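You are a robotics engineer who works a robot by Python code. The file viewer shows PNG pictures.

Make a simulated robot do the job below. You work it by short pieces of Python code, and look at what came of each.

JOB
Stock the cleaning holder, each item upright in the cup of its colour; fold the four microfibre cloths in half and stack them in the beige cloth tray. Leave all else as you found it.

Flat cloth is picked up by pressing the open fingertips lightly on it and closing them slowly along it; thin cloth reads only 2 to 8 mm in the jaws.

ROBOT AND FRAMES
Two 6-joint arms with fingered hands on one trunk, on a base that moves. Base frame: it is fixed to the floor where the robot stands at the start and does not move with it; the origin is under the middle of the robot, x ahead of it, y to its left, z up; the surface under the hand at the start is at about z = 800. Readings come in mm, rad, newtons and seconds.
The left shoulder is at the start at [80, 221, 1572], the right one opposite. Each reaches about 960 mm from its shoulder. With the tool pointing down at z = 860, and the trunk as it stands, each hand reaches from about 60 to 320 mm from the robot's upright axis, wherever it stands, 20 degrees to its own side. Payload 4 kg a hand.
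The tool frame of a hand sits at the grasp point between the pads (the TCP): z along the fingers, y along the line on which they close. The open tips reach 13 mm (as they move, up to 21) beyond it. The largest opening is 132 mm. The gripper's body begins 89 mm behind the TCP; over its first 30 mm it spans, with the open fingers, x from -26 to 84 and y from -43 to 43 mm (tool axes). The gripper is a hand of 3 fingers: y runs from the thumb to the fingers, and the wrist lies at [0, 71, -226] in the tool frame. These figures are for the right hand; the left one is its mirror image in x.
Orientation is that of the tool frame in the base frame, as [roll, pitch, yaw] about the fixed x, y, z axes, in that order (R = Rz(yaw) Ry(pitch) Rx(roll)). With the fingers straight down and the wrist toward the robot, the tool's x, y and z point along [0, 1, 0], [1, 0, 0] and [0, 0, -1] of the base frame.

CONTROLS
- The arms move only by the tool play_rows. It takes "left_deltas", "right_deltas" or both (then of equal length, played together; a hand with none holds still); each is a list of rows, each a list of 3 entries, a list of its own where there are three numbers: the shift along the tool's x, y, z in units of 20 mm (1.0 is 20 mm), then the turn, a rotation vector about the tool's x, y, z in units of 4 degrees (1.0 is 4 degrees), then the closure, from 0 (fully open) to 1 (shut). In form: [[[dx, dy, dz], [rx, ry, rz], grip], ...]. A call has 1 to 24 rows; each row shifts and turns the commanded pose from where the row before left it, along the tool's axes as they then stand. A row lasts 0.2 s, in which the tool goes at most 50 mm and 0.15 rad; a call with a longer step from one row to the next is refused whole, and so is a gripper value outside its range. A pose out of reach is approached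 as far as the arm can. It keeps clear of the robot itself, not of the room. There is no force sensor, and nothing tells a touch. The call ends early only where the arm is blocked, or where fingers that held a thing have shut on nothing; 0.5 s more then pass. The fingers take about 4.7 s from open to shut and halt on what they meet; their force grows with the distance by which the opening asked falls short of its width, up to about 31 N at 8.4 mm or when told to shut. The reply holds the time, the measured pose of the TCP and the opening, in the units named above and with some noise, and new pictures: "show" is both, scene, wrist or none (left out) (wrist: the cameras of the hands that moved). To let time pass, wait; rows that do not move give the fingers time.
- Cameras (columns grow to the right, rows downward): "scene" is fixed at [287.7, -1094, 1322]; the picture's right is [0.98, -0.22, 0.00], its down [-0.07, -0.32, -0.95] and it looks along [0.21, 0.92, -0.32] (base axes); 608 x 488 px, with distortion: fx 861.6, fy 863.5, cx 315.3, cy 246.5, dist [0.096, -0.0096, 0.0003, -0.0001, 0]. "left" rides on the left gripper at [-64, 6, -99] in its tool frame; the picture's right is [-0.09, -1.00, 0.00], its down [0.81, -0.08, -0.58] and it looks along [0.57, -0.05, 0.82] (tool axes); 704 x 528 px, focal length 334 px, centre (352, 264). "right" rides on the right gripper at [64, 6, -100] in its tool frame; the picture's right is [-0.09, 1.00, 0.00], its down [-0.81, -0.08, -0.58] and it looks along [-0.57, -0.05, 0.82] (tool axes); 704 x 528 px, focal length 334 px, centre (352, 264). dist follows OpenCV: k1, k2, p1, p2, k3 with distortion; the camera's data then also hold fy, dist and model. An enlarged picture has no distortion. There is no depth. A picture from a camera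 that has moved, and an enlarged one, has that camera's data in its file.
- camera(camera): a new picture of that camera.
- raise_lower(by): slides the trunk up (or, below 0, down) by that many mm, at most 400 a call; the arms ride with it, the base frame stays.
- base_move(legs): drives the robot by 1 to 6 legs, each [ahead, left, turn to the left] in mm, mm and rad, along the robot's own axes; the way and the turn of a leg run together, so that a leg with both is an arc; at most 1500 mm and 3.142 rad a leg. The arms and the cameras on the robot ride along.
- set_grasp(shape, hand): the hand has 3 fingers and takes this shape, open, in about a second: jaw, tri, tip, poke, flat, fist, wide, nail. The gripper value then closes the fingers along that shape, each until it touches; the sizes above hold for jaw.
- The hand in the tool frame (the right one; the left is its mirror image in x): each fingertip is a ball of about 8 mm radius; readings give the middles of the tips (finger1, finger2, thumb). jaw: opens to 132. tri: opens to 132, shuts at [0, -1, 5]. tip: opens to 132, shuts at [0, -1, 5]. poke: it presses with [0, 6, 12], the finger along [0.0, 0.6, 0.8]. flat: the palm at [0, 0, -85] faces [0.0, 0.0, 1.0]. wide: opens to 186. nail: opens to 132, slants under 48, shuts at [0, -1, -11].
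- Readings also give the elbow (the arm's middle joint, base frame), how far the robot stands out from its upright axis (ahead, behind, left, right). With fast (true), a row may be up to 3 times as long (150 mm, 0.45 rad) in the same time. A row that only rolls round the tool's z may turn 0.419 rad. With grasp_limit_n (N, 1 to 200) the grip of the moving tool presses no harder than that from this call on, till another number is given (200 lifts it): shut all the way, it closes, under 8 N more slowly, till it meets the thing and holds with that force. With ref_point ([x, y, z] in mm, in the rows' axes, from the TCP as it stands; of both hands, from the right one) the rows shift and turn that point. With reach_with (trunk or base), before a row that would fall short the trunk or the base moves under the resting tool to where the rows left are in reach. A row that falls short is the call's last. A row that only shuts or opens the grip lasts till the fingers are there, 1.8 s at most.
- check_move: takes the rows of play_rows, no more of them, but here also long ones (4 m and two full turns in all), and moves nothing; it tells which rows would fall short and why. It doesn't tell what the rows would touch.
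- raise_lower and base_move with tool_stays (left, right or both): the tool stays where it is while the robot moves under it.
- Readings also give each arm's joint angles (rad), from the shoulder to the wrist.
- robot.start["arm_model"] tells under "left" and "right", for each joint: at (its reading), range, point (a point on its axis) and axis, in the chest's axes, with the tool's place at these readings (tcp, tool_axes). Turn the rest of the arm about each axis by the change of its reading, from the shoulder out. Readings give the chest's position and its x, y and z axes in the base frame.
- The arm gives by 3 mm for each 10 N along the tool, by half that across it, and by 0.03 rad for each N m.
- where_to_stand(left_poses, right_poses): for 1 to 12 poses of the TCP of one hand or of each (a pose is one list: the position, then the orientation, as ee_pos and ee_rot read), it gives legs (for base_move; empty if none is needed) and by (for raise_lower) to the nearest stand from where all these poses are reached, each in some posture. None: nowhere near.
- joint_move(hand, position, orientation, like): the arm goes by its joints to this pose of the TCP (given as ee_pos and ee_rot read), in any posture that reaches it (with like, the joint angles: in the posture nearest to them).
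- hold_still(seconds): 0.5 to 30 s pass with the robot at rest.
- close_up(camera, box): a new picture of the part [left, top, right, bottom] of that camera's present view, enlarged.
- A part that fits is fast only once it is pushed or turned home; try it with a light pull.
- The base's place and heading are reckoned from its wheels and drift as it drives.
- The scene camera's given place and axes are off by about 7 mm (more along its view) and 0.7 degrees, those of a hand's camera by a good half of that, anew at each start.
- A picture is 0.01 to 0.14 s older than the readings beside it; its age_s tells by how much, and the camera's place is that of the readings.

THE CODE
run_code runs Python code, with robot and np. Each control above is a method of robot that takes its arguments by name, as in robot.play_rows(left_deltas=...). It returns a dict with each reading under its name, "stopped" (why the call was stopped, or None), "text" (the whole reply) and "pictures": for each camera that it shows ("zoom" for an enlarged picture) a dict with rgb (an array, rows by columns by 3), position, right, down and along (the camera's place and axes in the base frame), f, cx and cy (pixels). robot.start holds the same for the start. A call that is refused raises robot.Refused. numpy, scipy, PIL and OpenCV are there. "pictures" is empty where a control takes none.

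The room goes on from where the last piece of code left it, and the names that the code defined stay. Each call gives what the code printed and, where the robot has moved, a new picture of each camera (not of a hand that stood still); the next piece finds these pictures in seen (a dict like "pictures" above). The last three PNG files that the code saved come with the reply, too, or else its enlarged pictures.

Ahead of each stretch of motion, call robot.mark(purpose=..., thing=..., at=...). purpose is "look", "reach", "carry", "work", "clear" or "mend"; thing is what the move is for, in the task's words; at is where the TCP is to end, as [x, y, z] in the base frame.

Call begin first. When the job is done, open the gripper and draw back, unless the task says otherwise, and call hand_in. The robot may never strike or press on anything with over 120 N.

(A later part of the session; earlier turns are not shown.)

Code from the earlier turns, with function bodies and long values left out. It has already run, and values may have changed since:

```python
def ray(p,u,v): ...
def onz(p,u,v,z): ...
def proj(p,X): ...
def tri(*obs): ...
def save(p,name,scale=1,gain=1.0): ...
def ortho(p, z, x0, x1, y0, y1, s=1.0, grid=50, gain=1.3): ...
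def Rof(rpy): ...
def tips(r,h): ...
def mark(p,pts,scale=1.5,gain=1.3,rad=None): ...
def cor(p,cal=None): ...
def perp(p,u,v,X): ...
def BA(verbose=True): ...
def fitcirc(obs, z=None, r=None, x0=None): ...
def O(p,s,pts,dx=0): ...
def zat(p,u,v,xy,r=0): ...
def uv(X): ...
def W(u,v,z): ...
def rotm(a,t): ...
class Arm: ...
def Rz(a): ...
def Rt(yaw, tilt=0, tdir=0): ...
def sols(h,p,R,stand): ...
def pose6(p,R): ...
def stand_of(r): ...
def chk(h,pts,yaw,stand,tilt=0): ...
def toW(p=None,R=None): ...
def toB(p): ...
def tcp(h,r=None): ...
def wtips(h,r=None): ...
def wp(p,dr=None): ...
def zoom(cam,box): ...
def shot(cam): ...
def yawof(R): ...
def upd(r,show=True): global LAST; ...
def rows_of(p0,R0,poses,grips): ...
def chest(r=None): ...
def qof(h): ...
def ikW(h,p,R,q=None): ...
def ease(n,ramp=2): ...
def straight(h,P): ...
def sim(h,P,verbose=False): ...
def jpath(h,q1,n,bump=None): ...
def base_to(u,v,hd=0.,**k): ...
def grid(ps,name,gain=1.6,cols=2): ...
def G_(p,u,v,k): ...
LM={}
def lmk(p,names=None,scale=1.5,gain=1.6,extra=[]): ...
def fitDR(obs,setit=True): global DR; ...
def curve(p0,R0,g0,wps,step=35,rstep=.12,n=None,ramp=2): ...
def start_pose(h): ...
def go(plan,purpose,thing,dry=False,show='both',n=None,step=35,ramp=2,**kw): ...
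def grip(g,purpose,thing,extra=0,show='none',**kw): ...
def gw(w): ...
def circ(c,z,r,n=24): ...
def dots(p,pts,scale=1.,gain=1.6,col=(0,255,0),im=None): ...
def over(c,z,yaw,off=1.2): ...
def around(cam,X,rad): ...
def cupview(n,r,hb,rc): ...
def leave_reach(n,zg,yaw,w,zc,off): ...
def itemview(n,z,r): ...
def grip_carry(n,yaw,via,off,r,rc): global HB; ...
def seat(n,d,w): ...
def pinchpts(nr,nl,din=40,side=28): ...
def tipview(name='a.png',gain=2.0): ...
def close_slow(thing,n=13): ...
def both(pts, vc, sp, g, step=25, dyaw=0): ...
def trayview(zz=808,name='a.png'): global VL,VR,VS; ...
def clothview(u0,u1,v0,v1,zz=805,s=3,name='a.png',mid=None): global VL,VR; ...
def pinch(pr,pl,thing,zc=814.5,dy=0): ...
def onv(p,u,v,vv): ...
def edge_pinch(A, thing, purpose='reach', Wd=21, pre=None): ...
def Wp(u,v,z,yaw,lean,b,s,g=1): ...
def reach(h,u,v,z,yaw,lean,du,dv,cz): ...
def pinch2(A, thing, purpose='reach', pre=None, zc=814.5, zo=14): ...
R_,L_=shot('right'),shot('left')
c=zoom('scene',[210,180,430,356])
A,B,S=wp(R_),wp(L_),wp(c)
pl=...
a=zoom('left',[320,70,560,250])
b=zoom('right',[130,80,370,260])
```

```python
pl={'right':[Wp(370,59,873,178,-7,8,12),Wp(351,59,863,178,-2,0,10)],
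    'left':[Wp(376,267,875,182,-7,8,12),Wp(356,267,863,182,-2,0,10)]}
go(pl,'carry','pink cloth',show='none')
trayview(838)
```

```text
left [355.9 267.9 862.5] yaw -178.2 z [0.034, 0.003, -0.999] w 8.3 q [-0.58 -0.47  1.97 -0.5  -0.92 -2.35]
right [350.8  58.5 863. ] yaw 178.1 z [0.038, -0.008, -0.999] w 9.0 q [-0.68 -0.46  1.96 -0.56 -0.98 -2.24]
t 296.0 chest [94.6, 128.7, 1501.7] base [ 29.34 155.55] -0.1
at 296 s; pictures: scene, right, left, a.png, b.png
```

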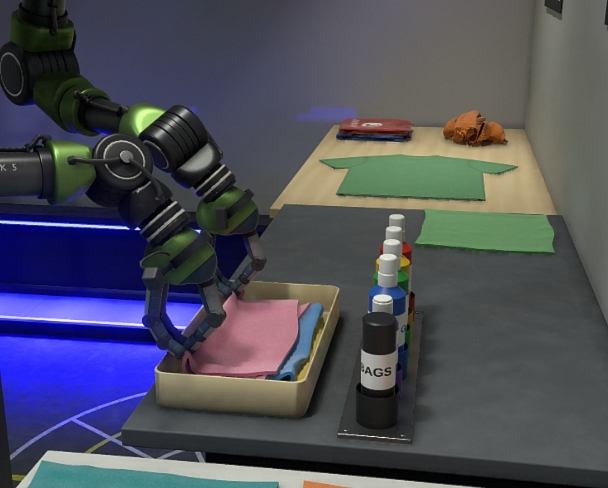

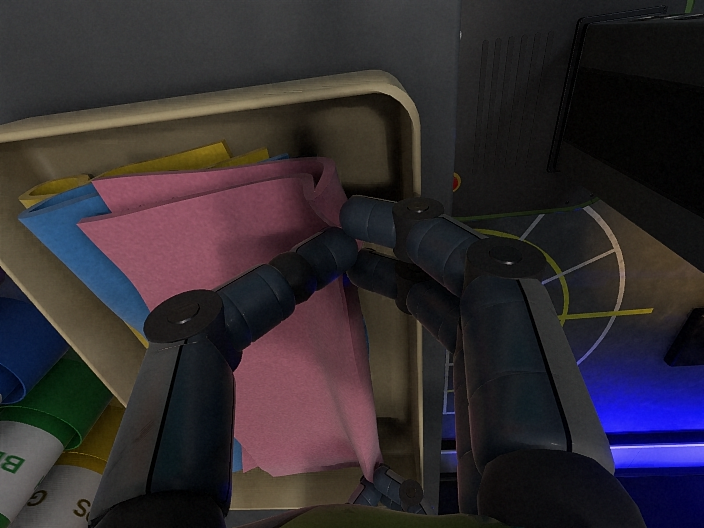

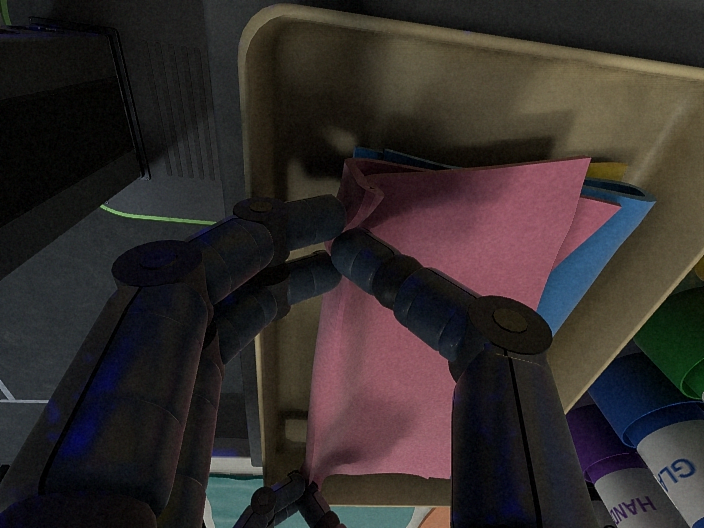

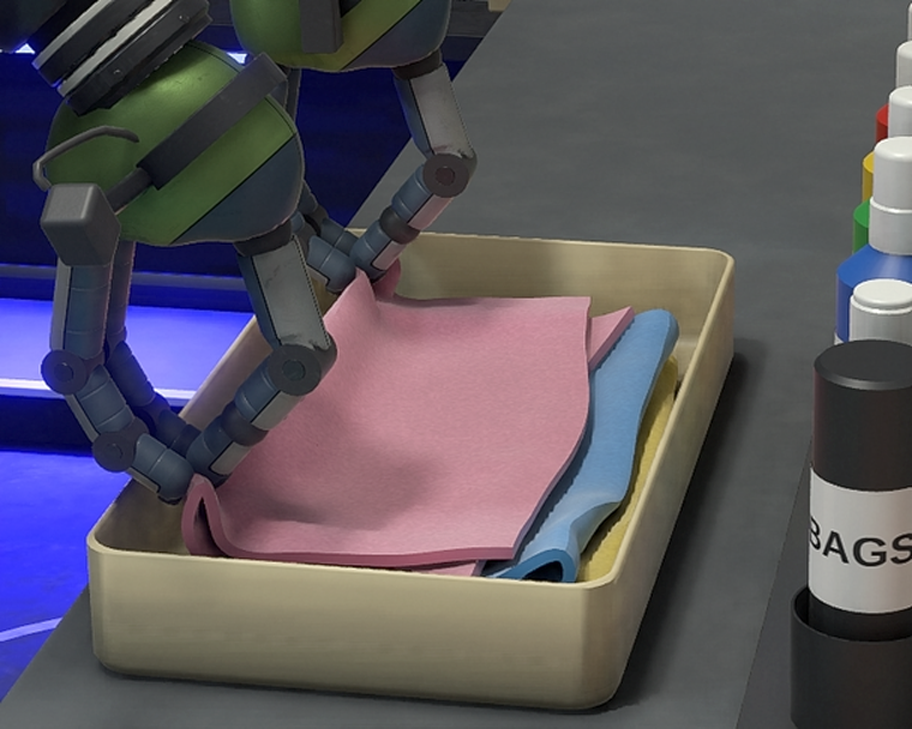

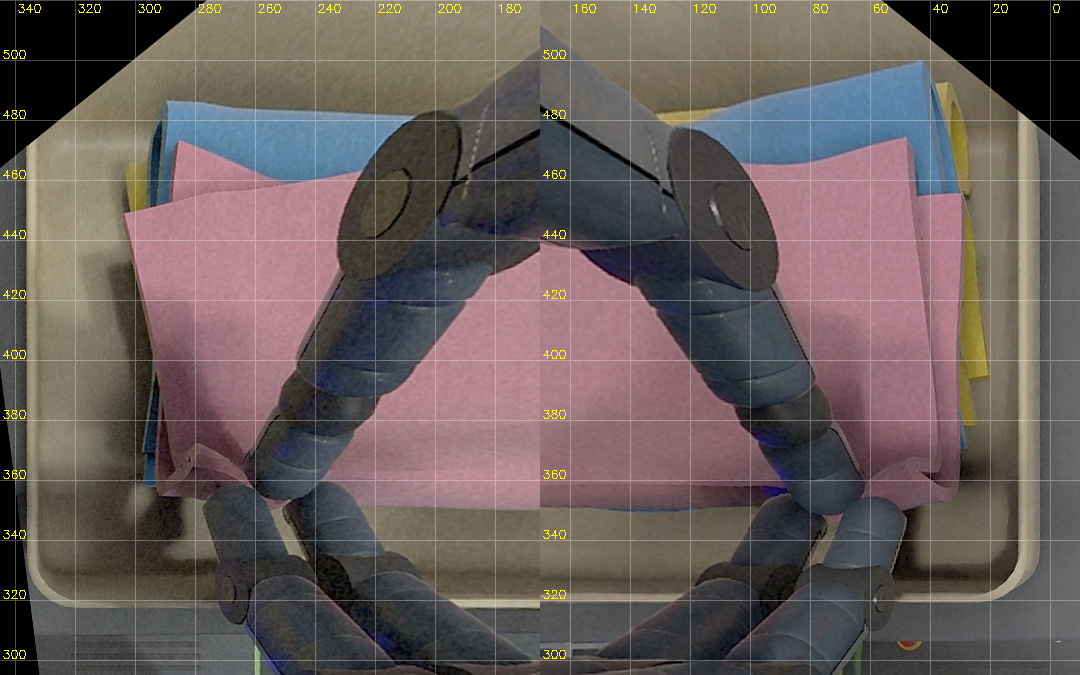

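```python
pl={'right':[Wp(385,59,905,178,0,25,22),Wp(440,59,962,178,0,25,28),Wp(479,59,996,178,0,0,24)],
    'left':[Wp(388,267,907,182,0,25,22),Wp(440,267,968,182,0,25,28),Wp(476,267,1004,182,0,0,24)]}
go(pl,'mend','pink cloth',show='none')
pl={'right':[Wp(478,59,980,178,0,5,12),Wp(465,58,967,178,-1,8,14),Wp(445,57,946,178,-3,0,14)],
    'left':[Wp(475,267,987,182,0,5,12),Wp(468,266,976,182,-1,8,14),Wp(459,264,953,182,-3,0,14)]}
c0_=zoom('scene',[210,200,430,376])
go(pl,'mend','pink cloth',show='none')
c=zoom('scene',[210,220,400,400]);save(c['rgb'],'a.png',1.5,1.3);save(c0_['rgb'],'c.png',1.2,1.3)
a=zoom('left',[300,70,460,220]);b=zoom('right',[230,80,390,230]);grid([a,b],'b.png',2.2)
```

```text
left [ 476.2  267.  1003.4] yaw -178.2 z [-0.001, 0.005, -1.0] w 8.3 q [-0.36 -0.13  2.12 -0.26 -1.34 -2.78]
right [479.7  58.5 995.5] yaw 178.0 z [-0.0, -0.002, -1.0] w 9.0 q [-0.41 -0.12  2.08 -0.29 -1.33 -2.72]
t 298.4 chest [96.0, 128.1, 1501.7] base [ 29.34 155.55] -0.1
left [459.4 263.7 953.1] yaw -177.7 z [0.053, -0.007, -0.999] w 8.3 q [-0.4  -0.24  2.05 -0.32 -1.13 -2.67]
right [444.9  57.3 945.8] yaw 178.0 z [0.049, 0.007, -0.999] w 9.0 q [-0.46 -0.26  2.05 -0.36 -1.13 -2.6 ]
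t 300.5 chest [95.4, 128.3, 1501.7] base [ 29.34 155.55] -0.1
at 300 s; pictures: scene, right, left, a.png, c.png, b.png
```

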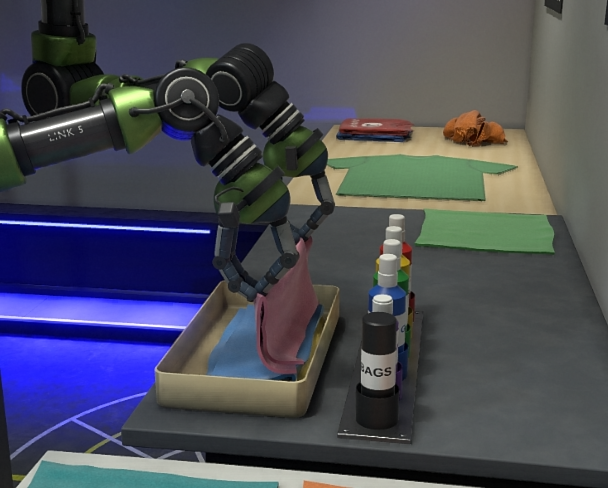

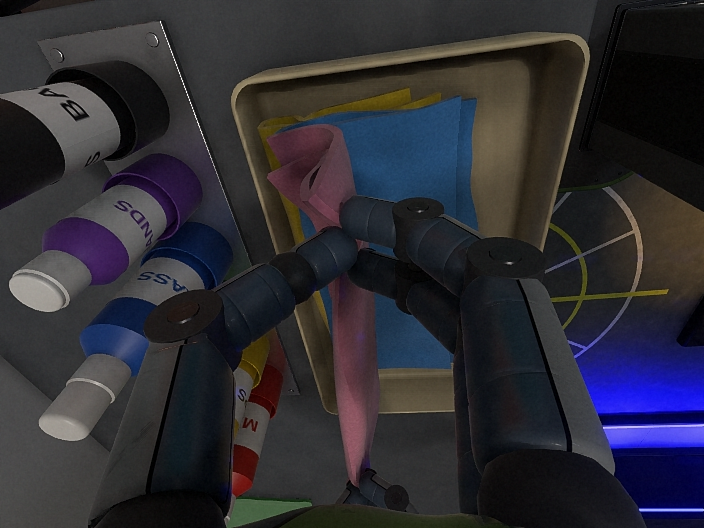

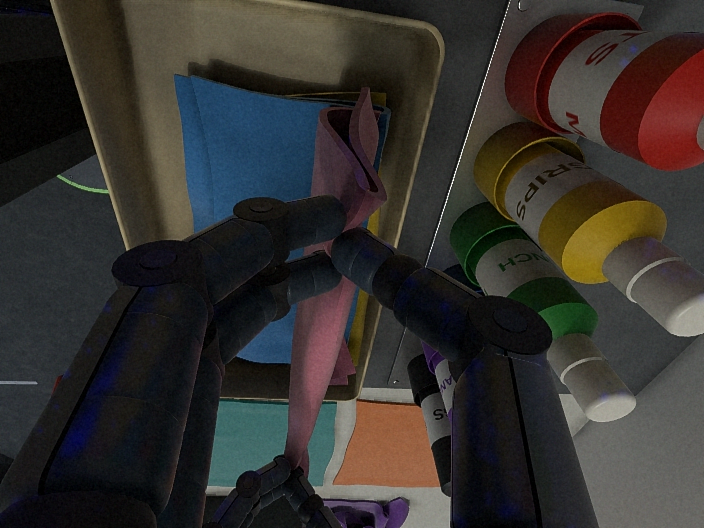

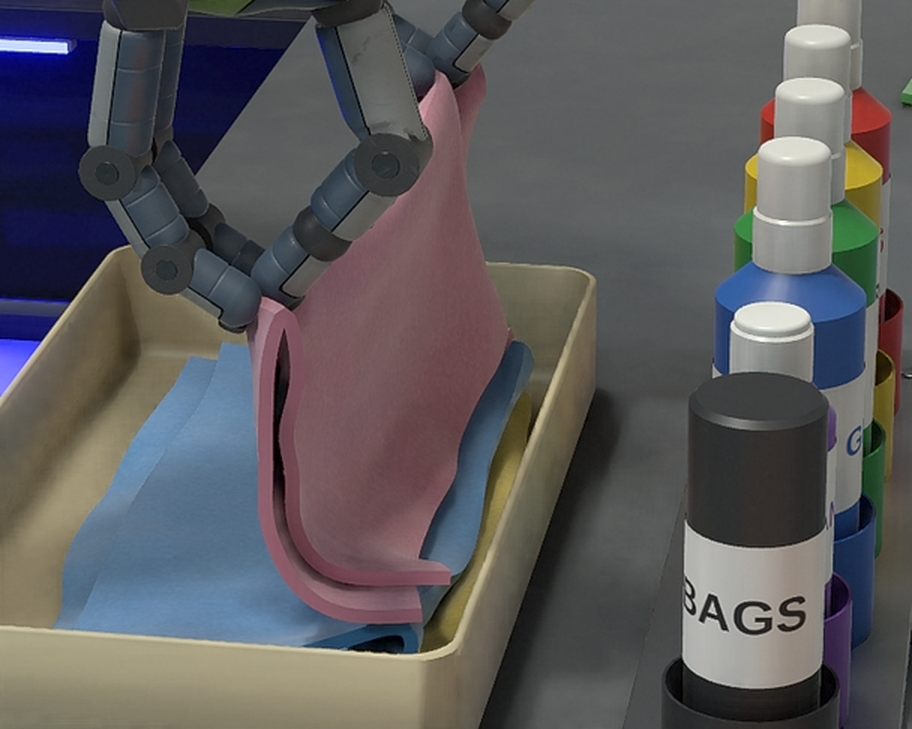

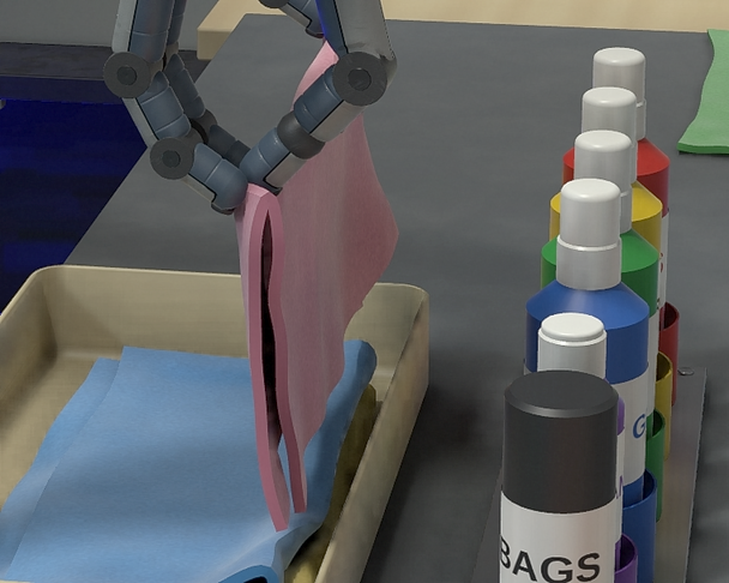

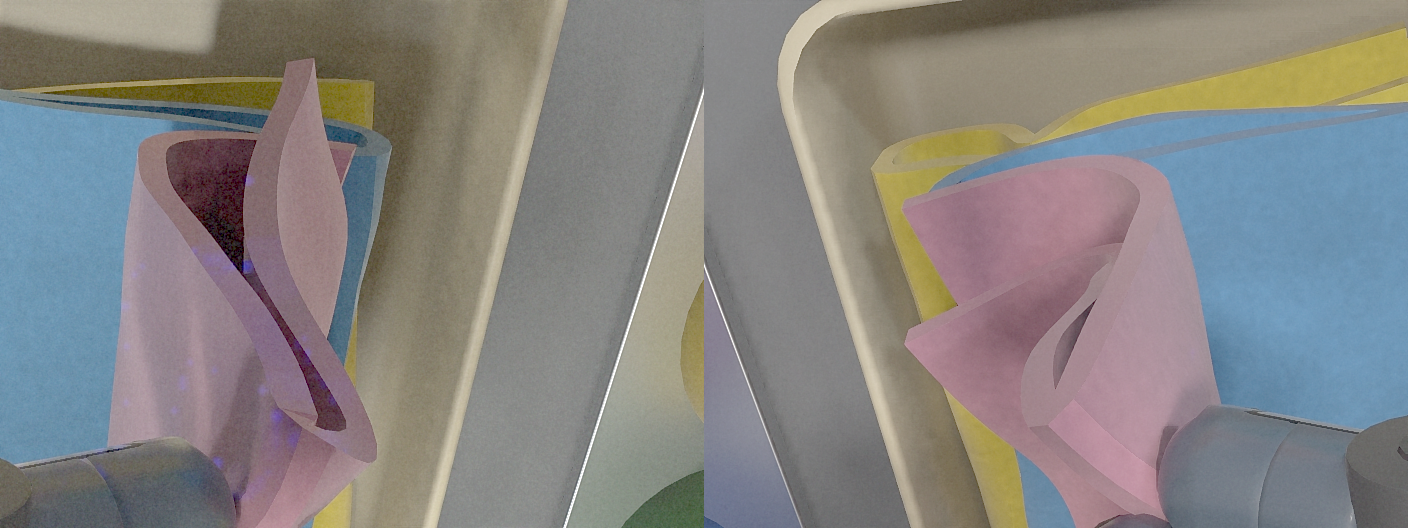

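```python
A,B,S=wp(a),wp(b),wp(c)
print('R bot',tri((B,905-704,207),(S,420/1.5,612/1.5)),'top',tri((B,907-704,343),(S,450/1.5,574/1.5)))
print('L top',tri((A,313,60),(S,507/1.5,338/1.5)),'bot',onz(A,355,147,843))
pl={'right':[Wp(421,51,915,178,-5,20,16),Wp(388,46,878,178,-8,0,16)],
    'left':[Wp(433,258,919,182,-5,20,16),Wp(395,254,879,182,-8,0,16)]}
go(pl,'mend','pink cloth',show='none')
trayview(842)
```

```text
R bot (array([494.12,  37.32, 850.69]), [0.1, 0.1]) top (array([499.41,  59.57, 853.08]), [0.0, 0.0])
L top (array([476.88, 301.27, 833.4 ]), [2.2, 2.2]) bot [482.71 290.17 843.  ]
left [394.8 254.6 879.6] yaw -178.0 z [0.139, 0.003, -0.99] w 8.3 q [-0.59 -0.42  1.96 -0.59 -0.89 -2.29]
right [388.2  46.2 878.1] yaw 178.0 z [0.137, -0.005, -0.991] w 9.0 q [-0.58 -0.45  1.97 -0.59 -0.88 -2.29]
t 302.8 chest [94.7, 128.6, 1501.7] base [ 29.34 155.55] -0.1
at 303 s; pictures: scene, right, left, a.png, b.png
```

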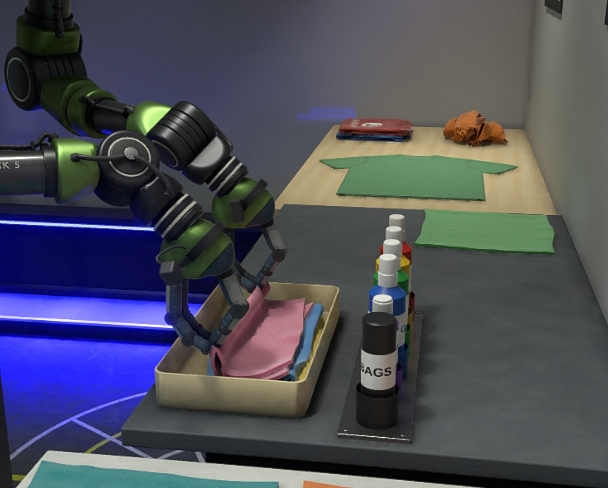

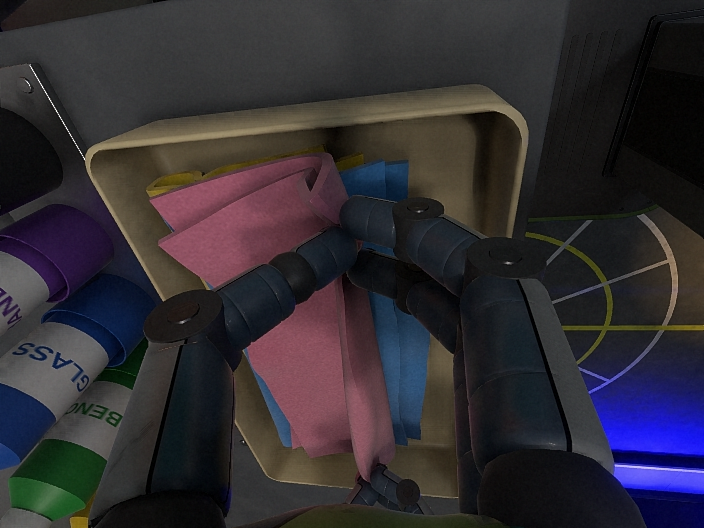

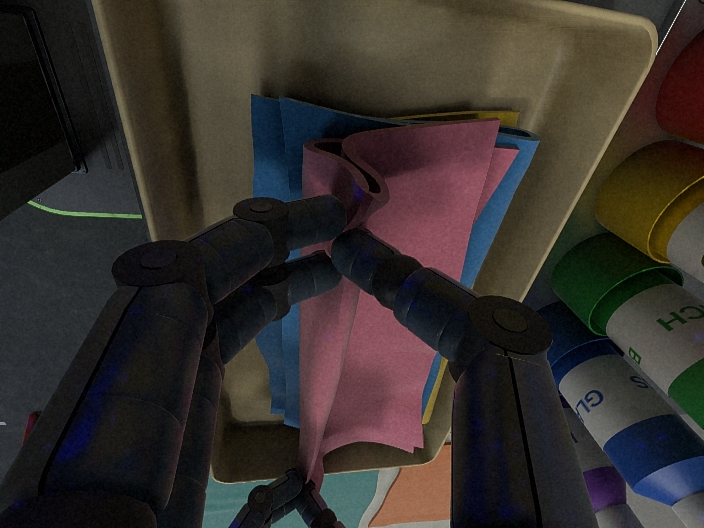

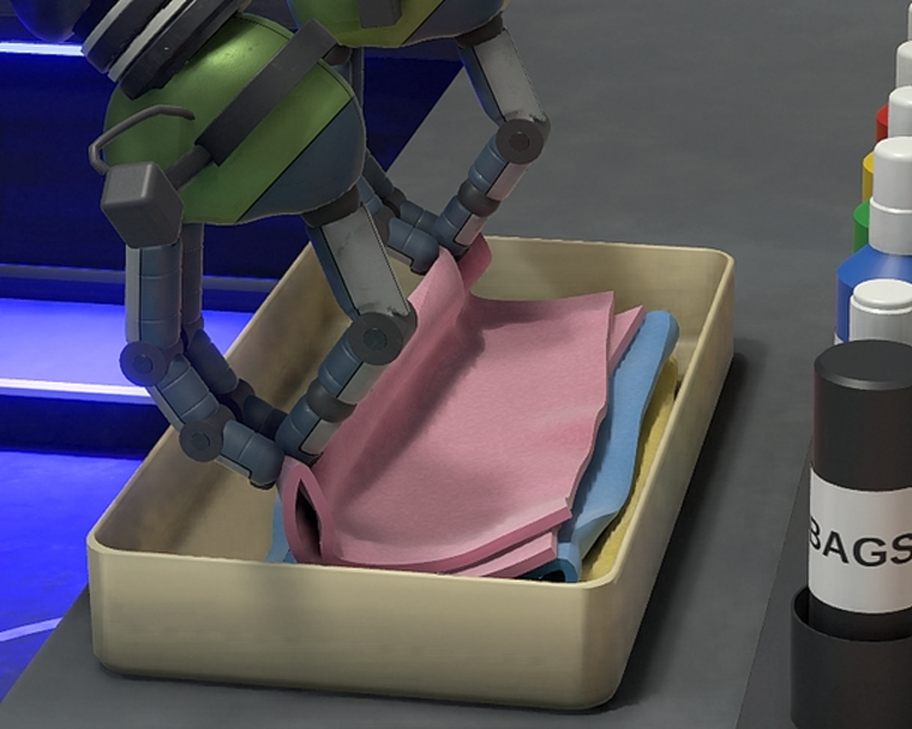

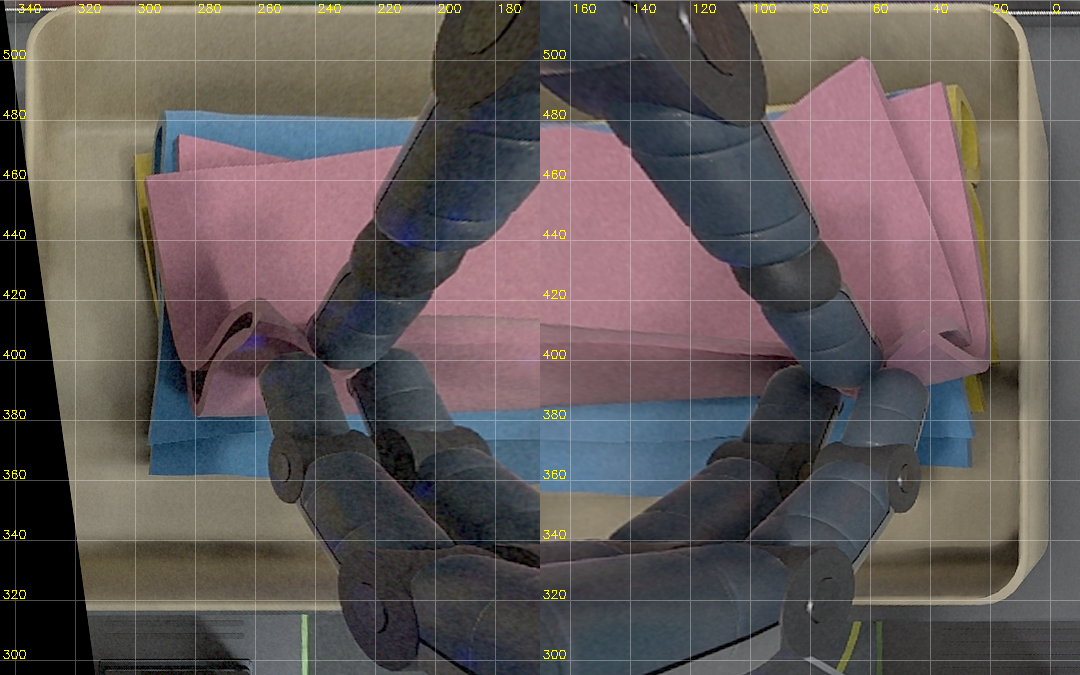

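```python
pl={'right':[Wp(376,45,868,178,-9,6,10),Wp(369,45,854,178,-10,0,9)],
    'left':[Wp(381,253,869,182,-10,6,10),Wp(372,253,853,182,-12,0,9)]}
go(pl,'carry','pink cloth',show='none')
pl={'right':[Wp(374,45,855,178,-10,2,3,gw(19)),Wp(376,46,885,178,-6,12,14,gw(20)),Wp(400,52,935,178,0,0,26,gw(28))],
    'left':[Wp(376,253,854,182,-12,2,3,gw(19)),Wp(378,254,885,182,-6,12,14,gw(20)),Wp(400,260,935,182,0,0,26,gw(28))]}
go(pl,'clear','pink cloth',show='none')
trayview(838)
```

```text
left [371.7 252.6 853.4] yaw -178.1 z [0.204, 0.002, -0.979] w 8.3 q [-0.7  -0.48  1.89 -0.79 -0.83 -2.03]
right [368.5  44.9 854.1] yaw 178.1 z [0.181, 0.004, -0.984] w 9.0 q [-0.65 -0.5   1.91 -0.73 -0.81 -2.1 ]
t 304.7 chest [94.4, 128.7, 1501.7] base [ 29.34 155.55] -0.1
left [399.6 260.2 935. ] yaw -177.9 z [0.004, -0.007, -1.0] w 27.2 q [-0.49 -0.36  2.11 -0.36 -1.14 -2.57]
right [400.5  52.3 934.8] yaw 178.1 z [-0.002, 0.002, -1.0] w 27.5 q [-0.5  -0.35  2.1  -0.37 -1.16 -2.56]
t 307.3 chest [94.9, 128.6, 1501.7] base [ 29.34 155.55] -0.1
at 307 s; pictures: scene, right, left, a.png, b.png
```

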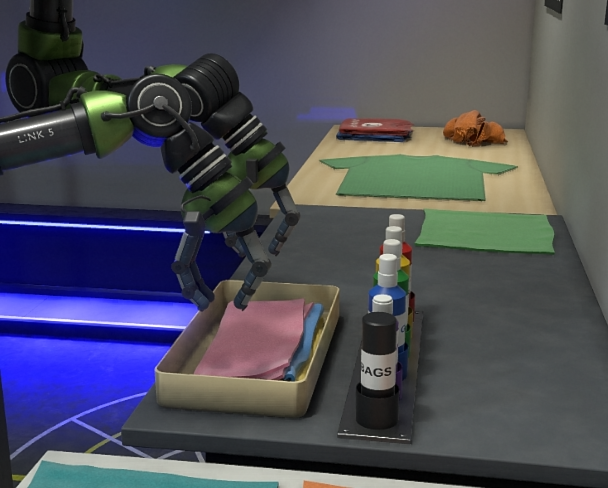

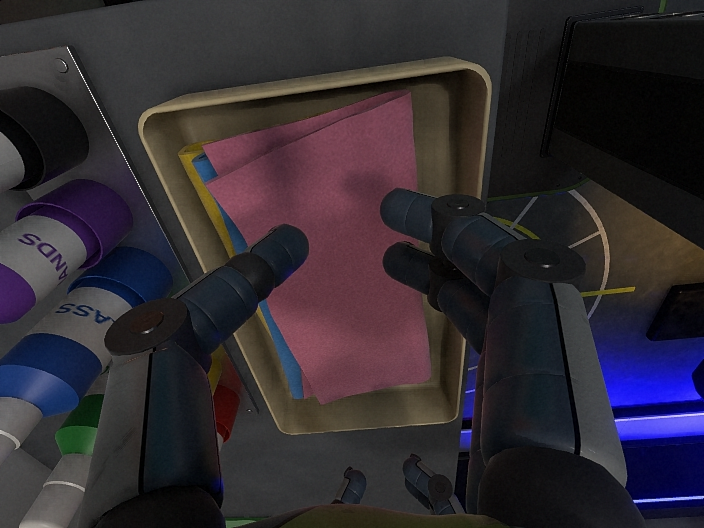

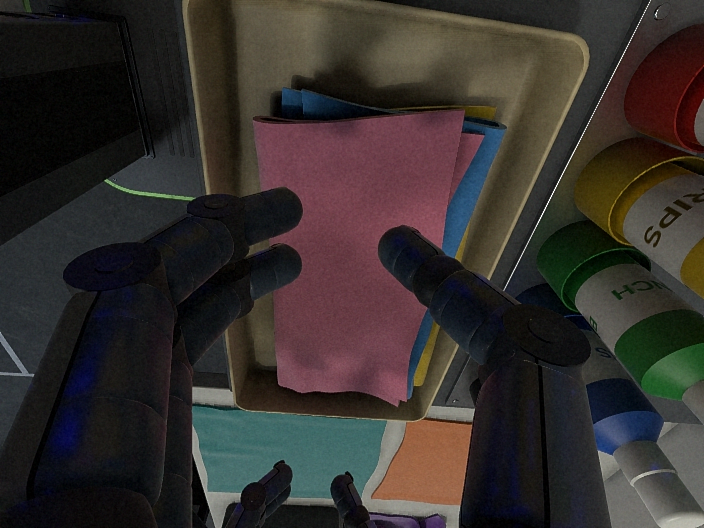

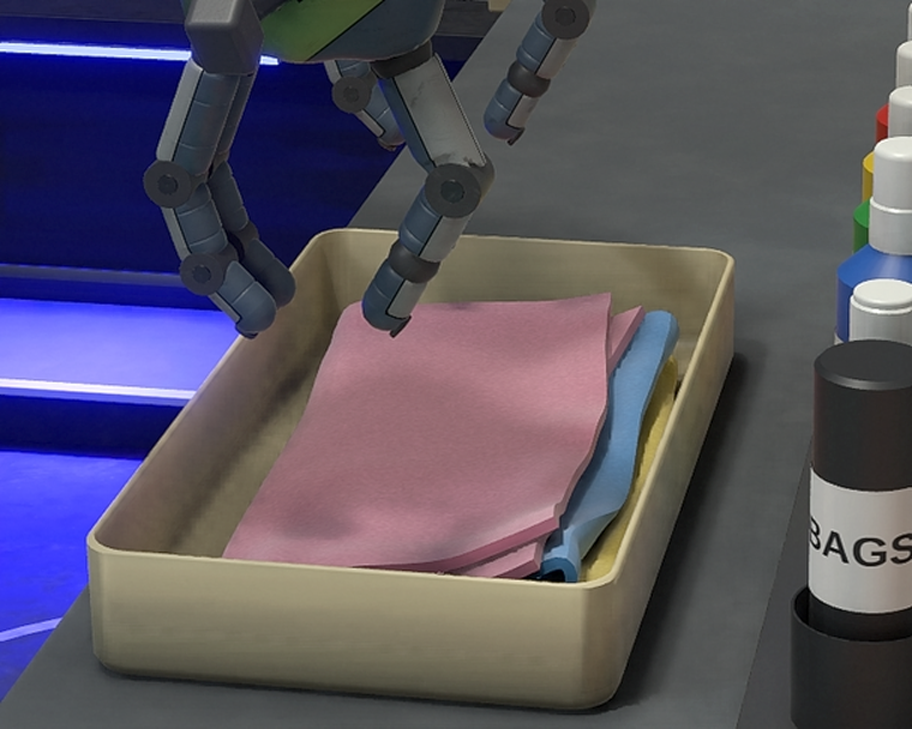

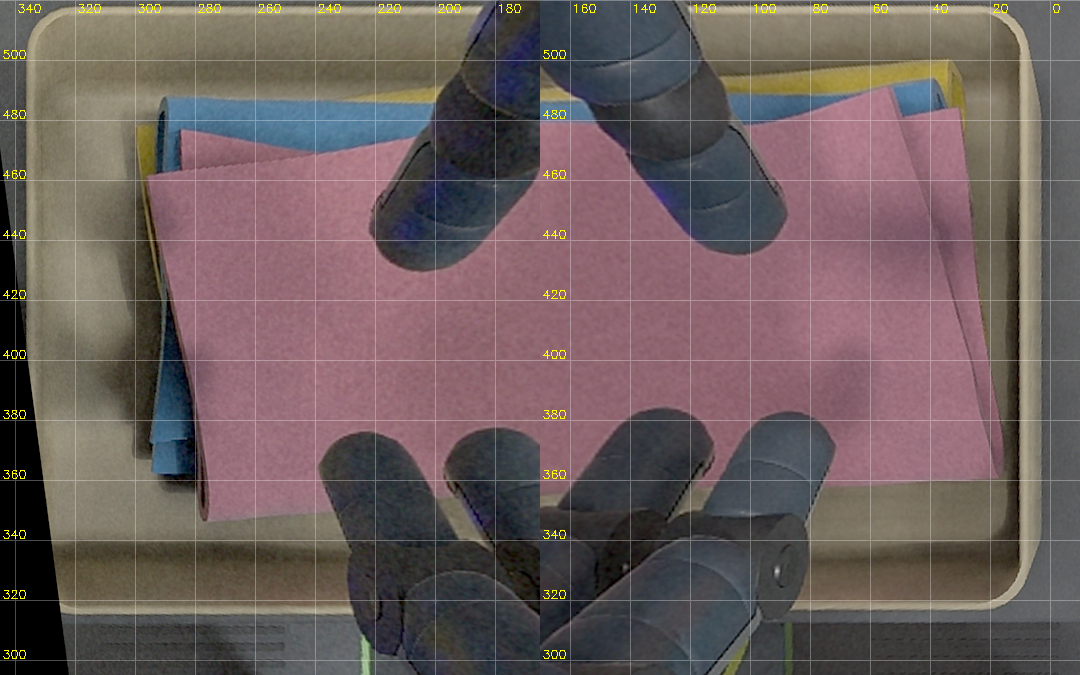

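```python
robot.mark(purpose='reach',thing='green cloth',at=toB((740,722,815)).round(1).tolist())
r=base_to(49,820)
R_,L_=shot('right'),shot('left')
print(r['stopped'])
```

```text
leg [ 19.05 664.47] 0.001831399739450179
left [414.9 926.3 935. ] yaw -177.9 z [0.004, -0.002, -1.0] w 27.2 q [-0.49 -0.36  2.11 -0.36 -1.14 -2.57]
right [415.  717.9 934.9] yaw 178.2 z [-0.002, 0.002, -1.0] w 27.5 q [-0.5  -0.35  2.1  -0.37 -1.16 -2.56]
t 311.3 chest [355.6, 739.9, 1501.7] base [ 47.21 821.17] 0.35
None
at 311 s; pictures: scene, right, left
```

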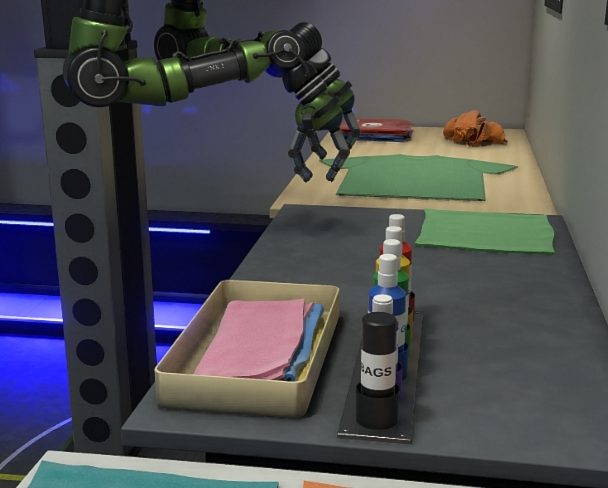

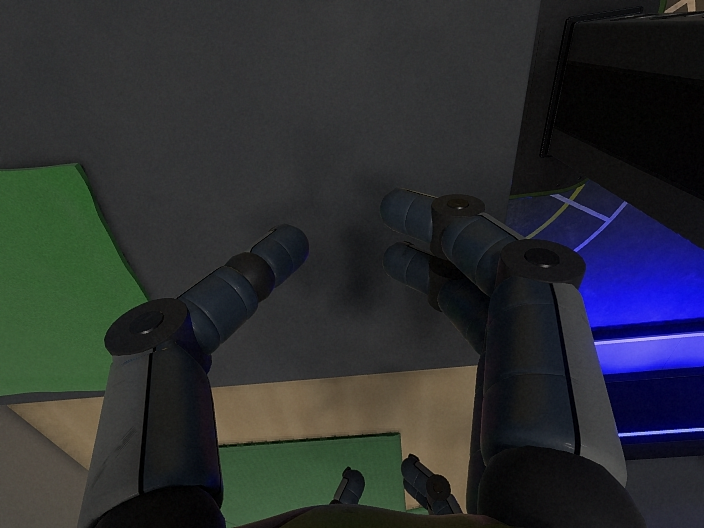

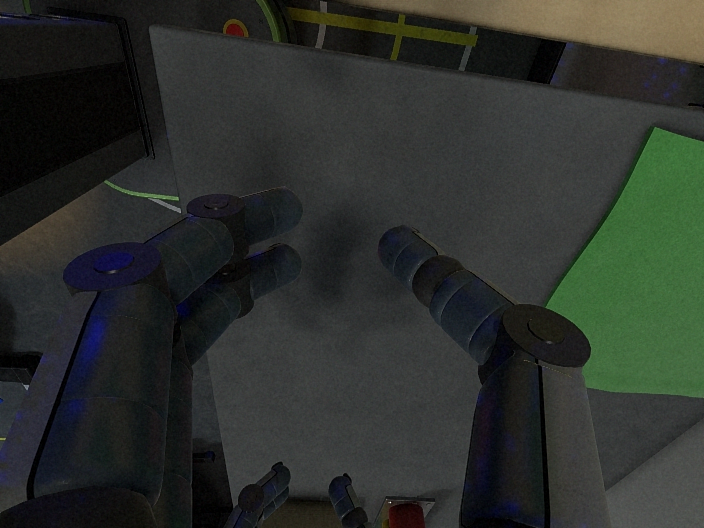

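```python
print(onz(wp(R_),77,165,805),onz(wp(L_),653,128,805),LM['grn_nr'])
pl=both([(640,925,0,50),(738,895,0,0,30)],828,206,gw(37),step=45,dyaw=2)
go(pl,'reach','green cloth',show='none')
clothview(590,900,675,985,zz=805,s=3)
```

```text
[606.14 705.76 805.  ] [614.55 963.44 805.  ] [607.58 707.09 805.79]
left [737.9 932.4 895.3] yaw -177.9 z [0.002, -0.002, -1.0] w 35.5 q [-0.21  0.5   0.98 -0.21 -0.8  -2.81]
right [738.5 725.9 894. ] yaw 178.2 z [-0.004, 0.002, -1.0] w 34.9 q [-0.23  0.52  0.95 -0.24 -0.8  -2.77]
t 314.1 chest [359.9, 740.6, 1501.7] base [ 47.22 821.39] 0.35
at 314 s; pictures: scene, right, left, a.png
```

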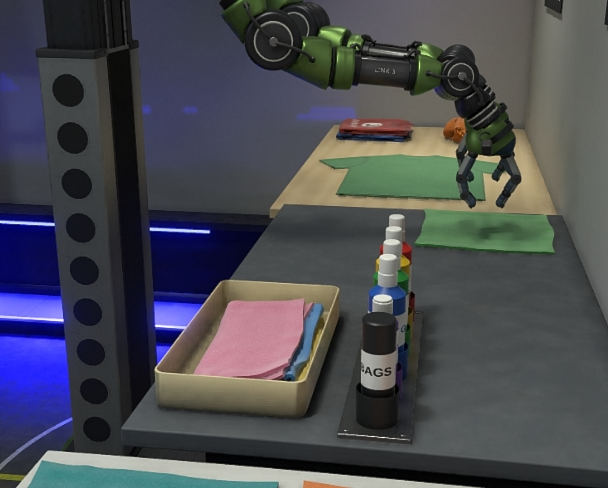

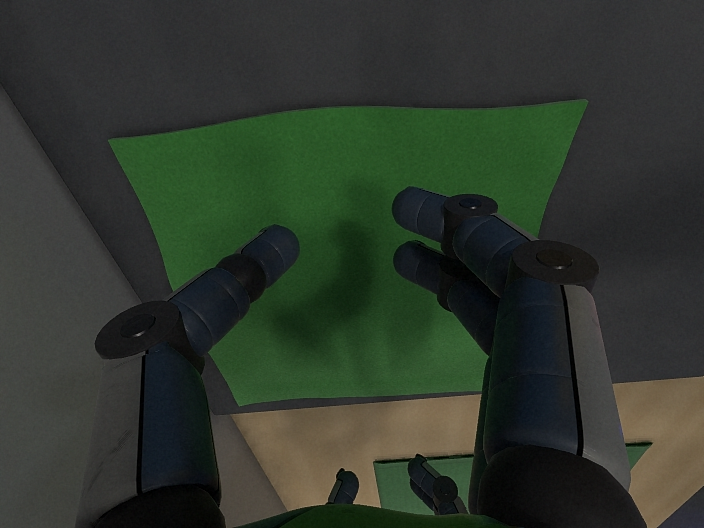

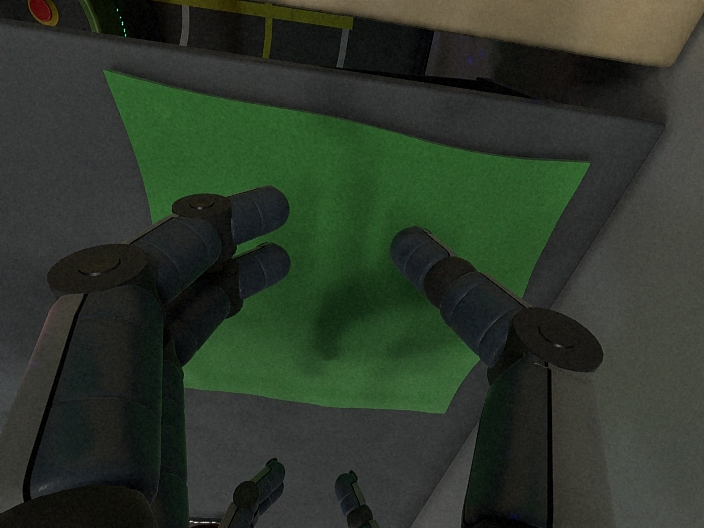

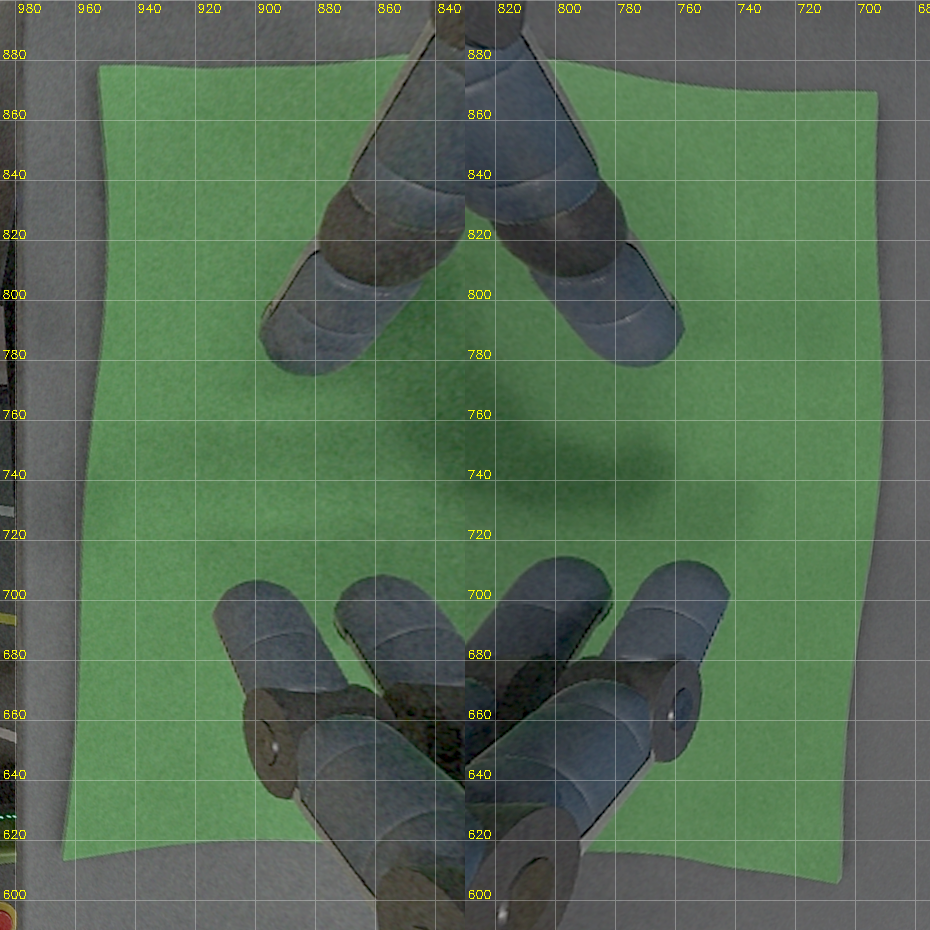

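```python
c0,C0=chest();print(c0)
for cz in (1501.7,1490,1480,1470):
    print(cz,[reach('left',747.5,928,814.5,181,0,0,0,cz),reach('right',739,720,814.5,177,0,0,0,cz)[0],reach('left',720,928,960,182,0,0,0,cz)[0],reach('left',600,928,1020,182,0,0,0,cz)[0],reach('left',495,928,1025,182,0,0,0,cz)[0],reach('right',495,720,1025,178,0,0,0,cz)[0],reach('left',390,928,865,182,-12,0,0,cz)[0]])
C=go({'right':[Wp(739,720,814.5,177,0,0,20,gw(37))],'left':[Wp(747.5,928,814.5,181,0,0,20,gw(37))]},'reach','green cloth',dry=True)
```

```text
[  48.52  820.3  1501.7 ]
1501.7 [(-1, array([-0.21,  0.75,  0.28, -0.32, -0.37, -2.68])), -1, 0.15, 0.15, 0.22, 0.24, 0.63]
1490 [(-1, array([-0.21,  0.8 ,  0.21, -0.42, -0.35, -2.57])), 0.39, 0.15, 0.15, 0.21, 0.23, 0.6]
1480 [(0.32, array([-0.21,  0.7 ,  0.43, -0.32, -0.47, -2.69])), 0.38, 0.14, 0.14, 0.2, 0.22, 0.56]
1470 [(0.27, array([-0.21,  0.66,  0.55, -0.28, -0.54, -2.73])), 0.34, 0.14, 0.13, 0.19, 0.21, 0.53]
right rows 7 bad [6] margin 0.14
left rows 7 bad [5, 6] margin 0.2
left hand would fall short: row 6, 7 (row 6: the arm is stretched; short by 7.0 mm and 0.0 rad; the last pose is in reach with the trunk moved by -150.0 mm; with reach_with the robot looks for a place from which the rows are in reach)
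left fingertips at the last pose, as now bent (base frame): [[1028.0, 601.0, 809.0], [1020.0, 578.0, 809.0], [1074.0, 571.0, 811.0]]
right fingertips at the last pose, as now bent (base frame): [[935.0, 390.0, 810.0], [945.0, 412.0, 810.0], [988.0, 379.0, 812.0]]
at 314 s; pictures: scene
```

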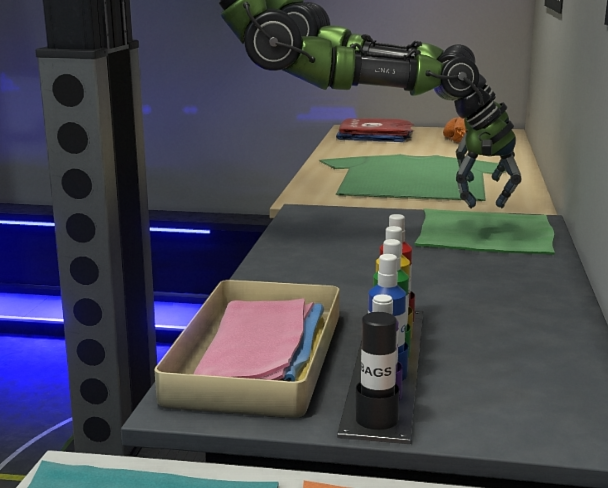

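```python
robot.mark(purpose='reach',thing='green cloth',at=toB((739,720,815)).round(1).tolist())
upd(robot.raise_lower(by=-35))
pinch2({'right':((739,720),177,38),'left':((747.5,928),181,38)},'green cloth')
tipview()
R_,L_=shot('right'),shot('left')
c=zoom('scene',[410,160,570,270]);save(c['rgb'],'b.png',1.2,1.3)
```

```text
left [737.7 932.6 860.2] yaw -177.9 z [0.0, -0.002, -1.0] w 35.5 q [-0.21  0.5   0.97 -0.21 -0.81 -2.81]
right [737.8 726.6 859.7] yaw 178.2 z [-0.002, 0.002, -1.0] w 34.9 q [-0.23  0.52  0.95 -0.24 -0.8  -2.77]
t 315.4 chest [359.7, 740.7, 1466.5] base [ 47.22 821.39] 0.35
left [748.9 928.  816.8] yaw -179.0 z [-0.004, -0.002, -1.0] w 37.8 q [-0.21  0.63  0.62 -0.26 -0.58 -2.75]
right [740.2 719.7 817. ] yaw 176.6 z [0.003, -0.005, -1.0] w 37.4 q [-0.22  0.58  0.71 -0.32 -0.63 -2.67]
t 317.3 chest [358.6, 741.2, 1466.6] base [ 47.19 821.48] 0.47
left [748.2 927.8 814.6] yaw -179.0 z [-0.004, -0.002, -1.0] w 12.5 q [-0.21  0.63  0.62 -0.26 -0.58 -2.75]
right [739.9 720.1 815. ] yaw 176.6 z [0.001, -0.005, -1.0] w 10.6 q [-0.23  0.58  0.7  -0.32 -0.63 -2.66]
t 321.6 chest [359.4, 740.8, 1466.5] base [ 47.22 821.39] 0.35
[[12.2, 7.3, 2.5], [-11.9, 6.8, 1.7], [0.3, -5.7, 0.0]] [[-12.1, 9.0, 2.5], [12.4, 9.4, 3.5], [0.1, -7.4, 1.5]]
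at 322 s; pictures: scene, right, left, a.png, b.png
```

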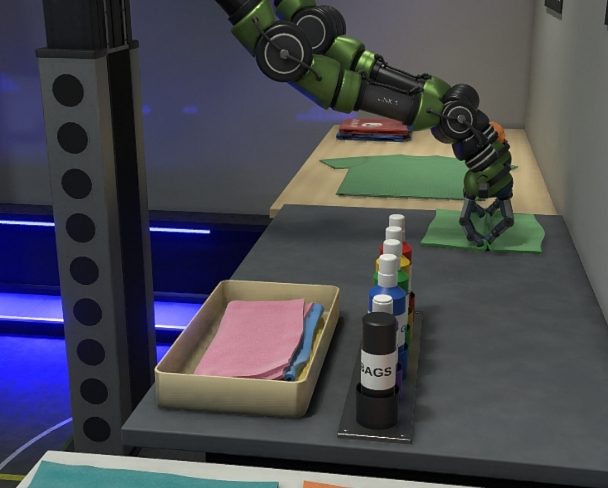

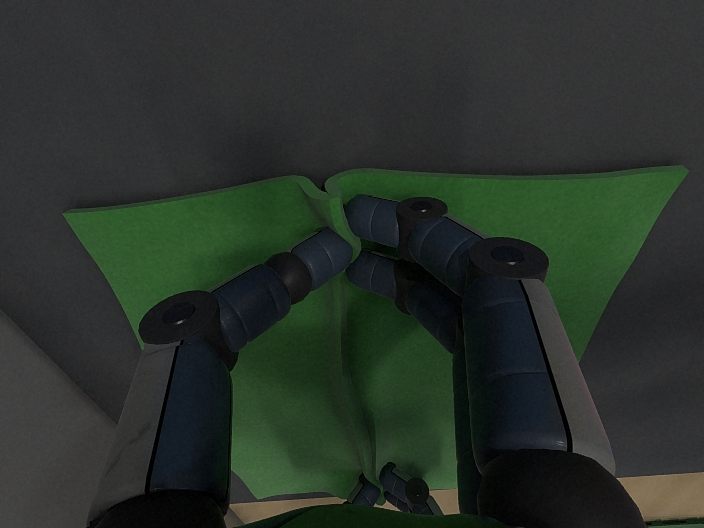

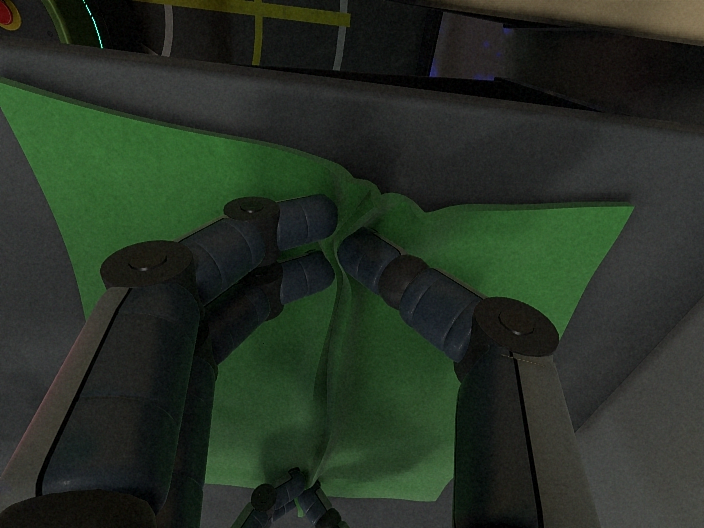

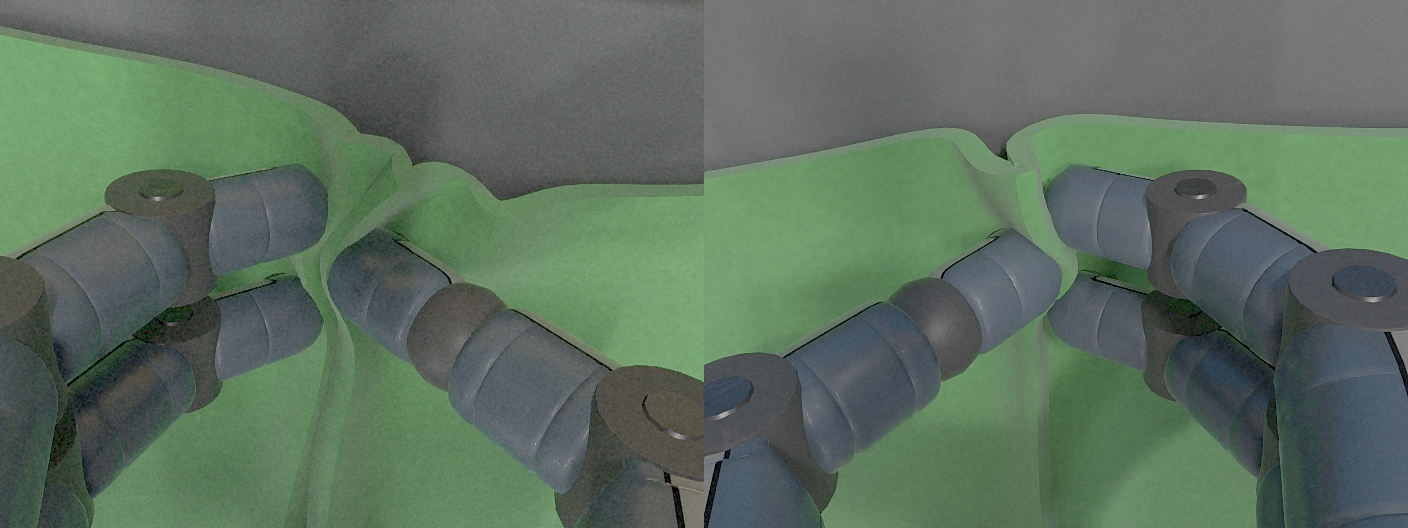

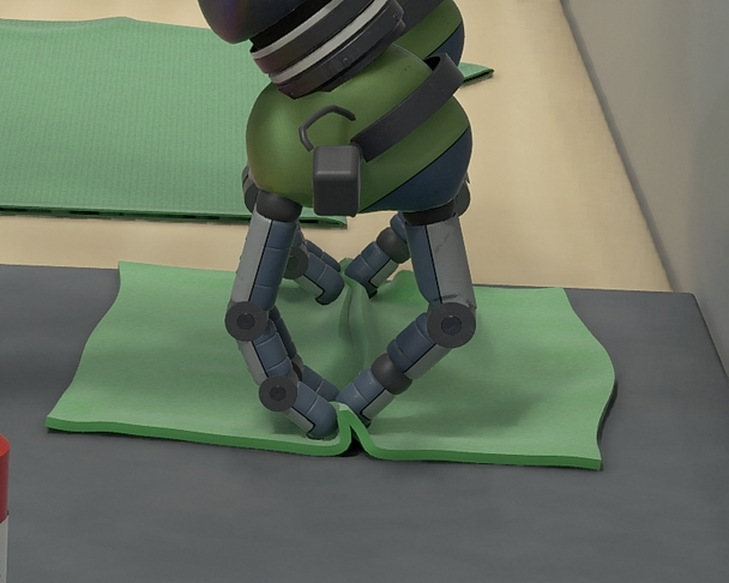

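```python
A,B=wp(R_),wp(L_)
print('right near',onz(A,687,170,805),'far',onz(A,63,214,805),tcp('right')[0])
print('left near',onz(B,-3,78,805),'far',onz(B,634,207,805),tcp('left')[0])
pl={'right':[Wp(739.5,720,870,177,0,20,16),Wp(734,720,930,177,0,30,26),Wp(670,720,1000,177.5,0,50,36),Wp(490,720,1025,178,0,0,40)],
    'left':[Wp(748,928,870,181,0,20,16),Wp(741,928,930,181.5,0,30,26),Wp(673,928,1000,182,0,50,36),Wp(490,928,1025,182,0,0,40)]}
go(pl,'carry','green cloth',show='none')
c=zoom('scene',[260,70,460,230]);save(c['rgb'],'b.png',1.3,1.3)
```

```text
right near [615.45 711.81 805.  ] far [845.36 694.56 805.  ] [739.92 720.11 815.  ]
left near [643.45 968.77 805.  ] far [851.78 951.18 805.  ] [748.25 927.81 814.6 ]
left [ 488.9  927.7 1024. ] yaw -178.2 z [0.001, 0.003, -1.0] w 12.2 q [-0.38 -0.07  2.24 -0.26 -1.51 -2.81]
right [ 490.   718.1 1024.9] yaw 178.2 z [-0.0, 0.007, -1.0] w 10.6 q [-0.38 -0.07  2.24 -0.26 -1.51 -2.79]
t 325.4 chest [357.8, 741.4, 1466.4] base [ 47.22 821.39] 0.35
at 325 s; pictures: scene, right, left, b.png
```

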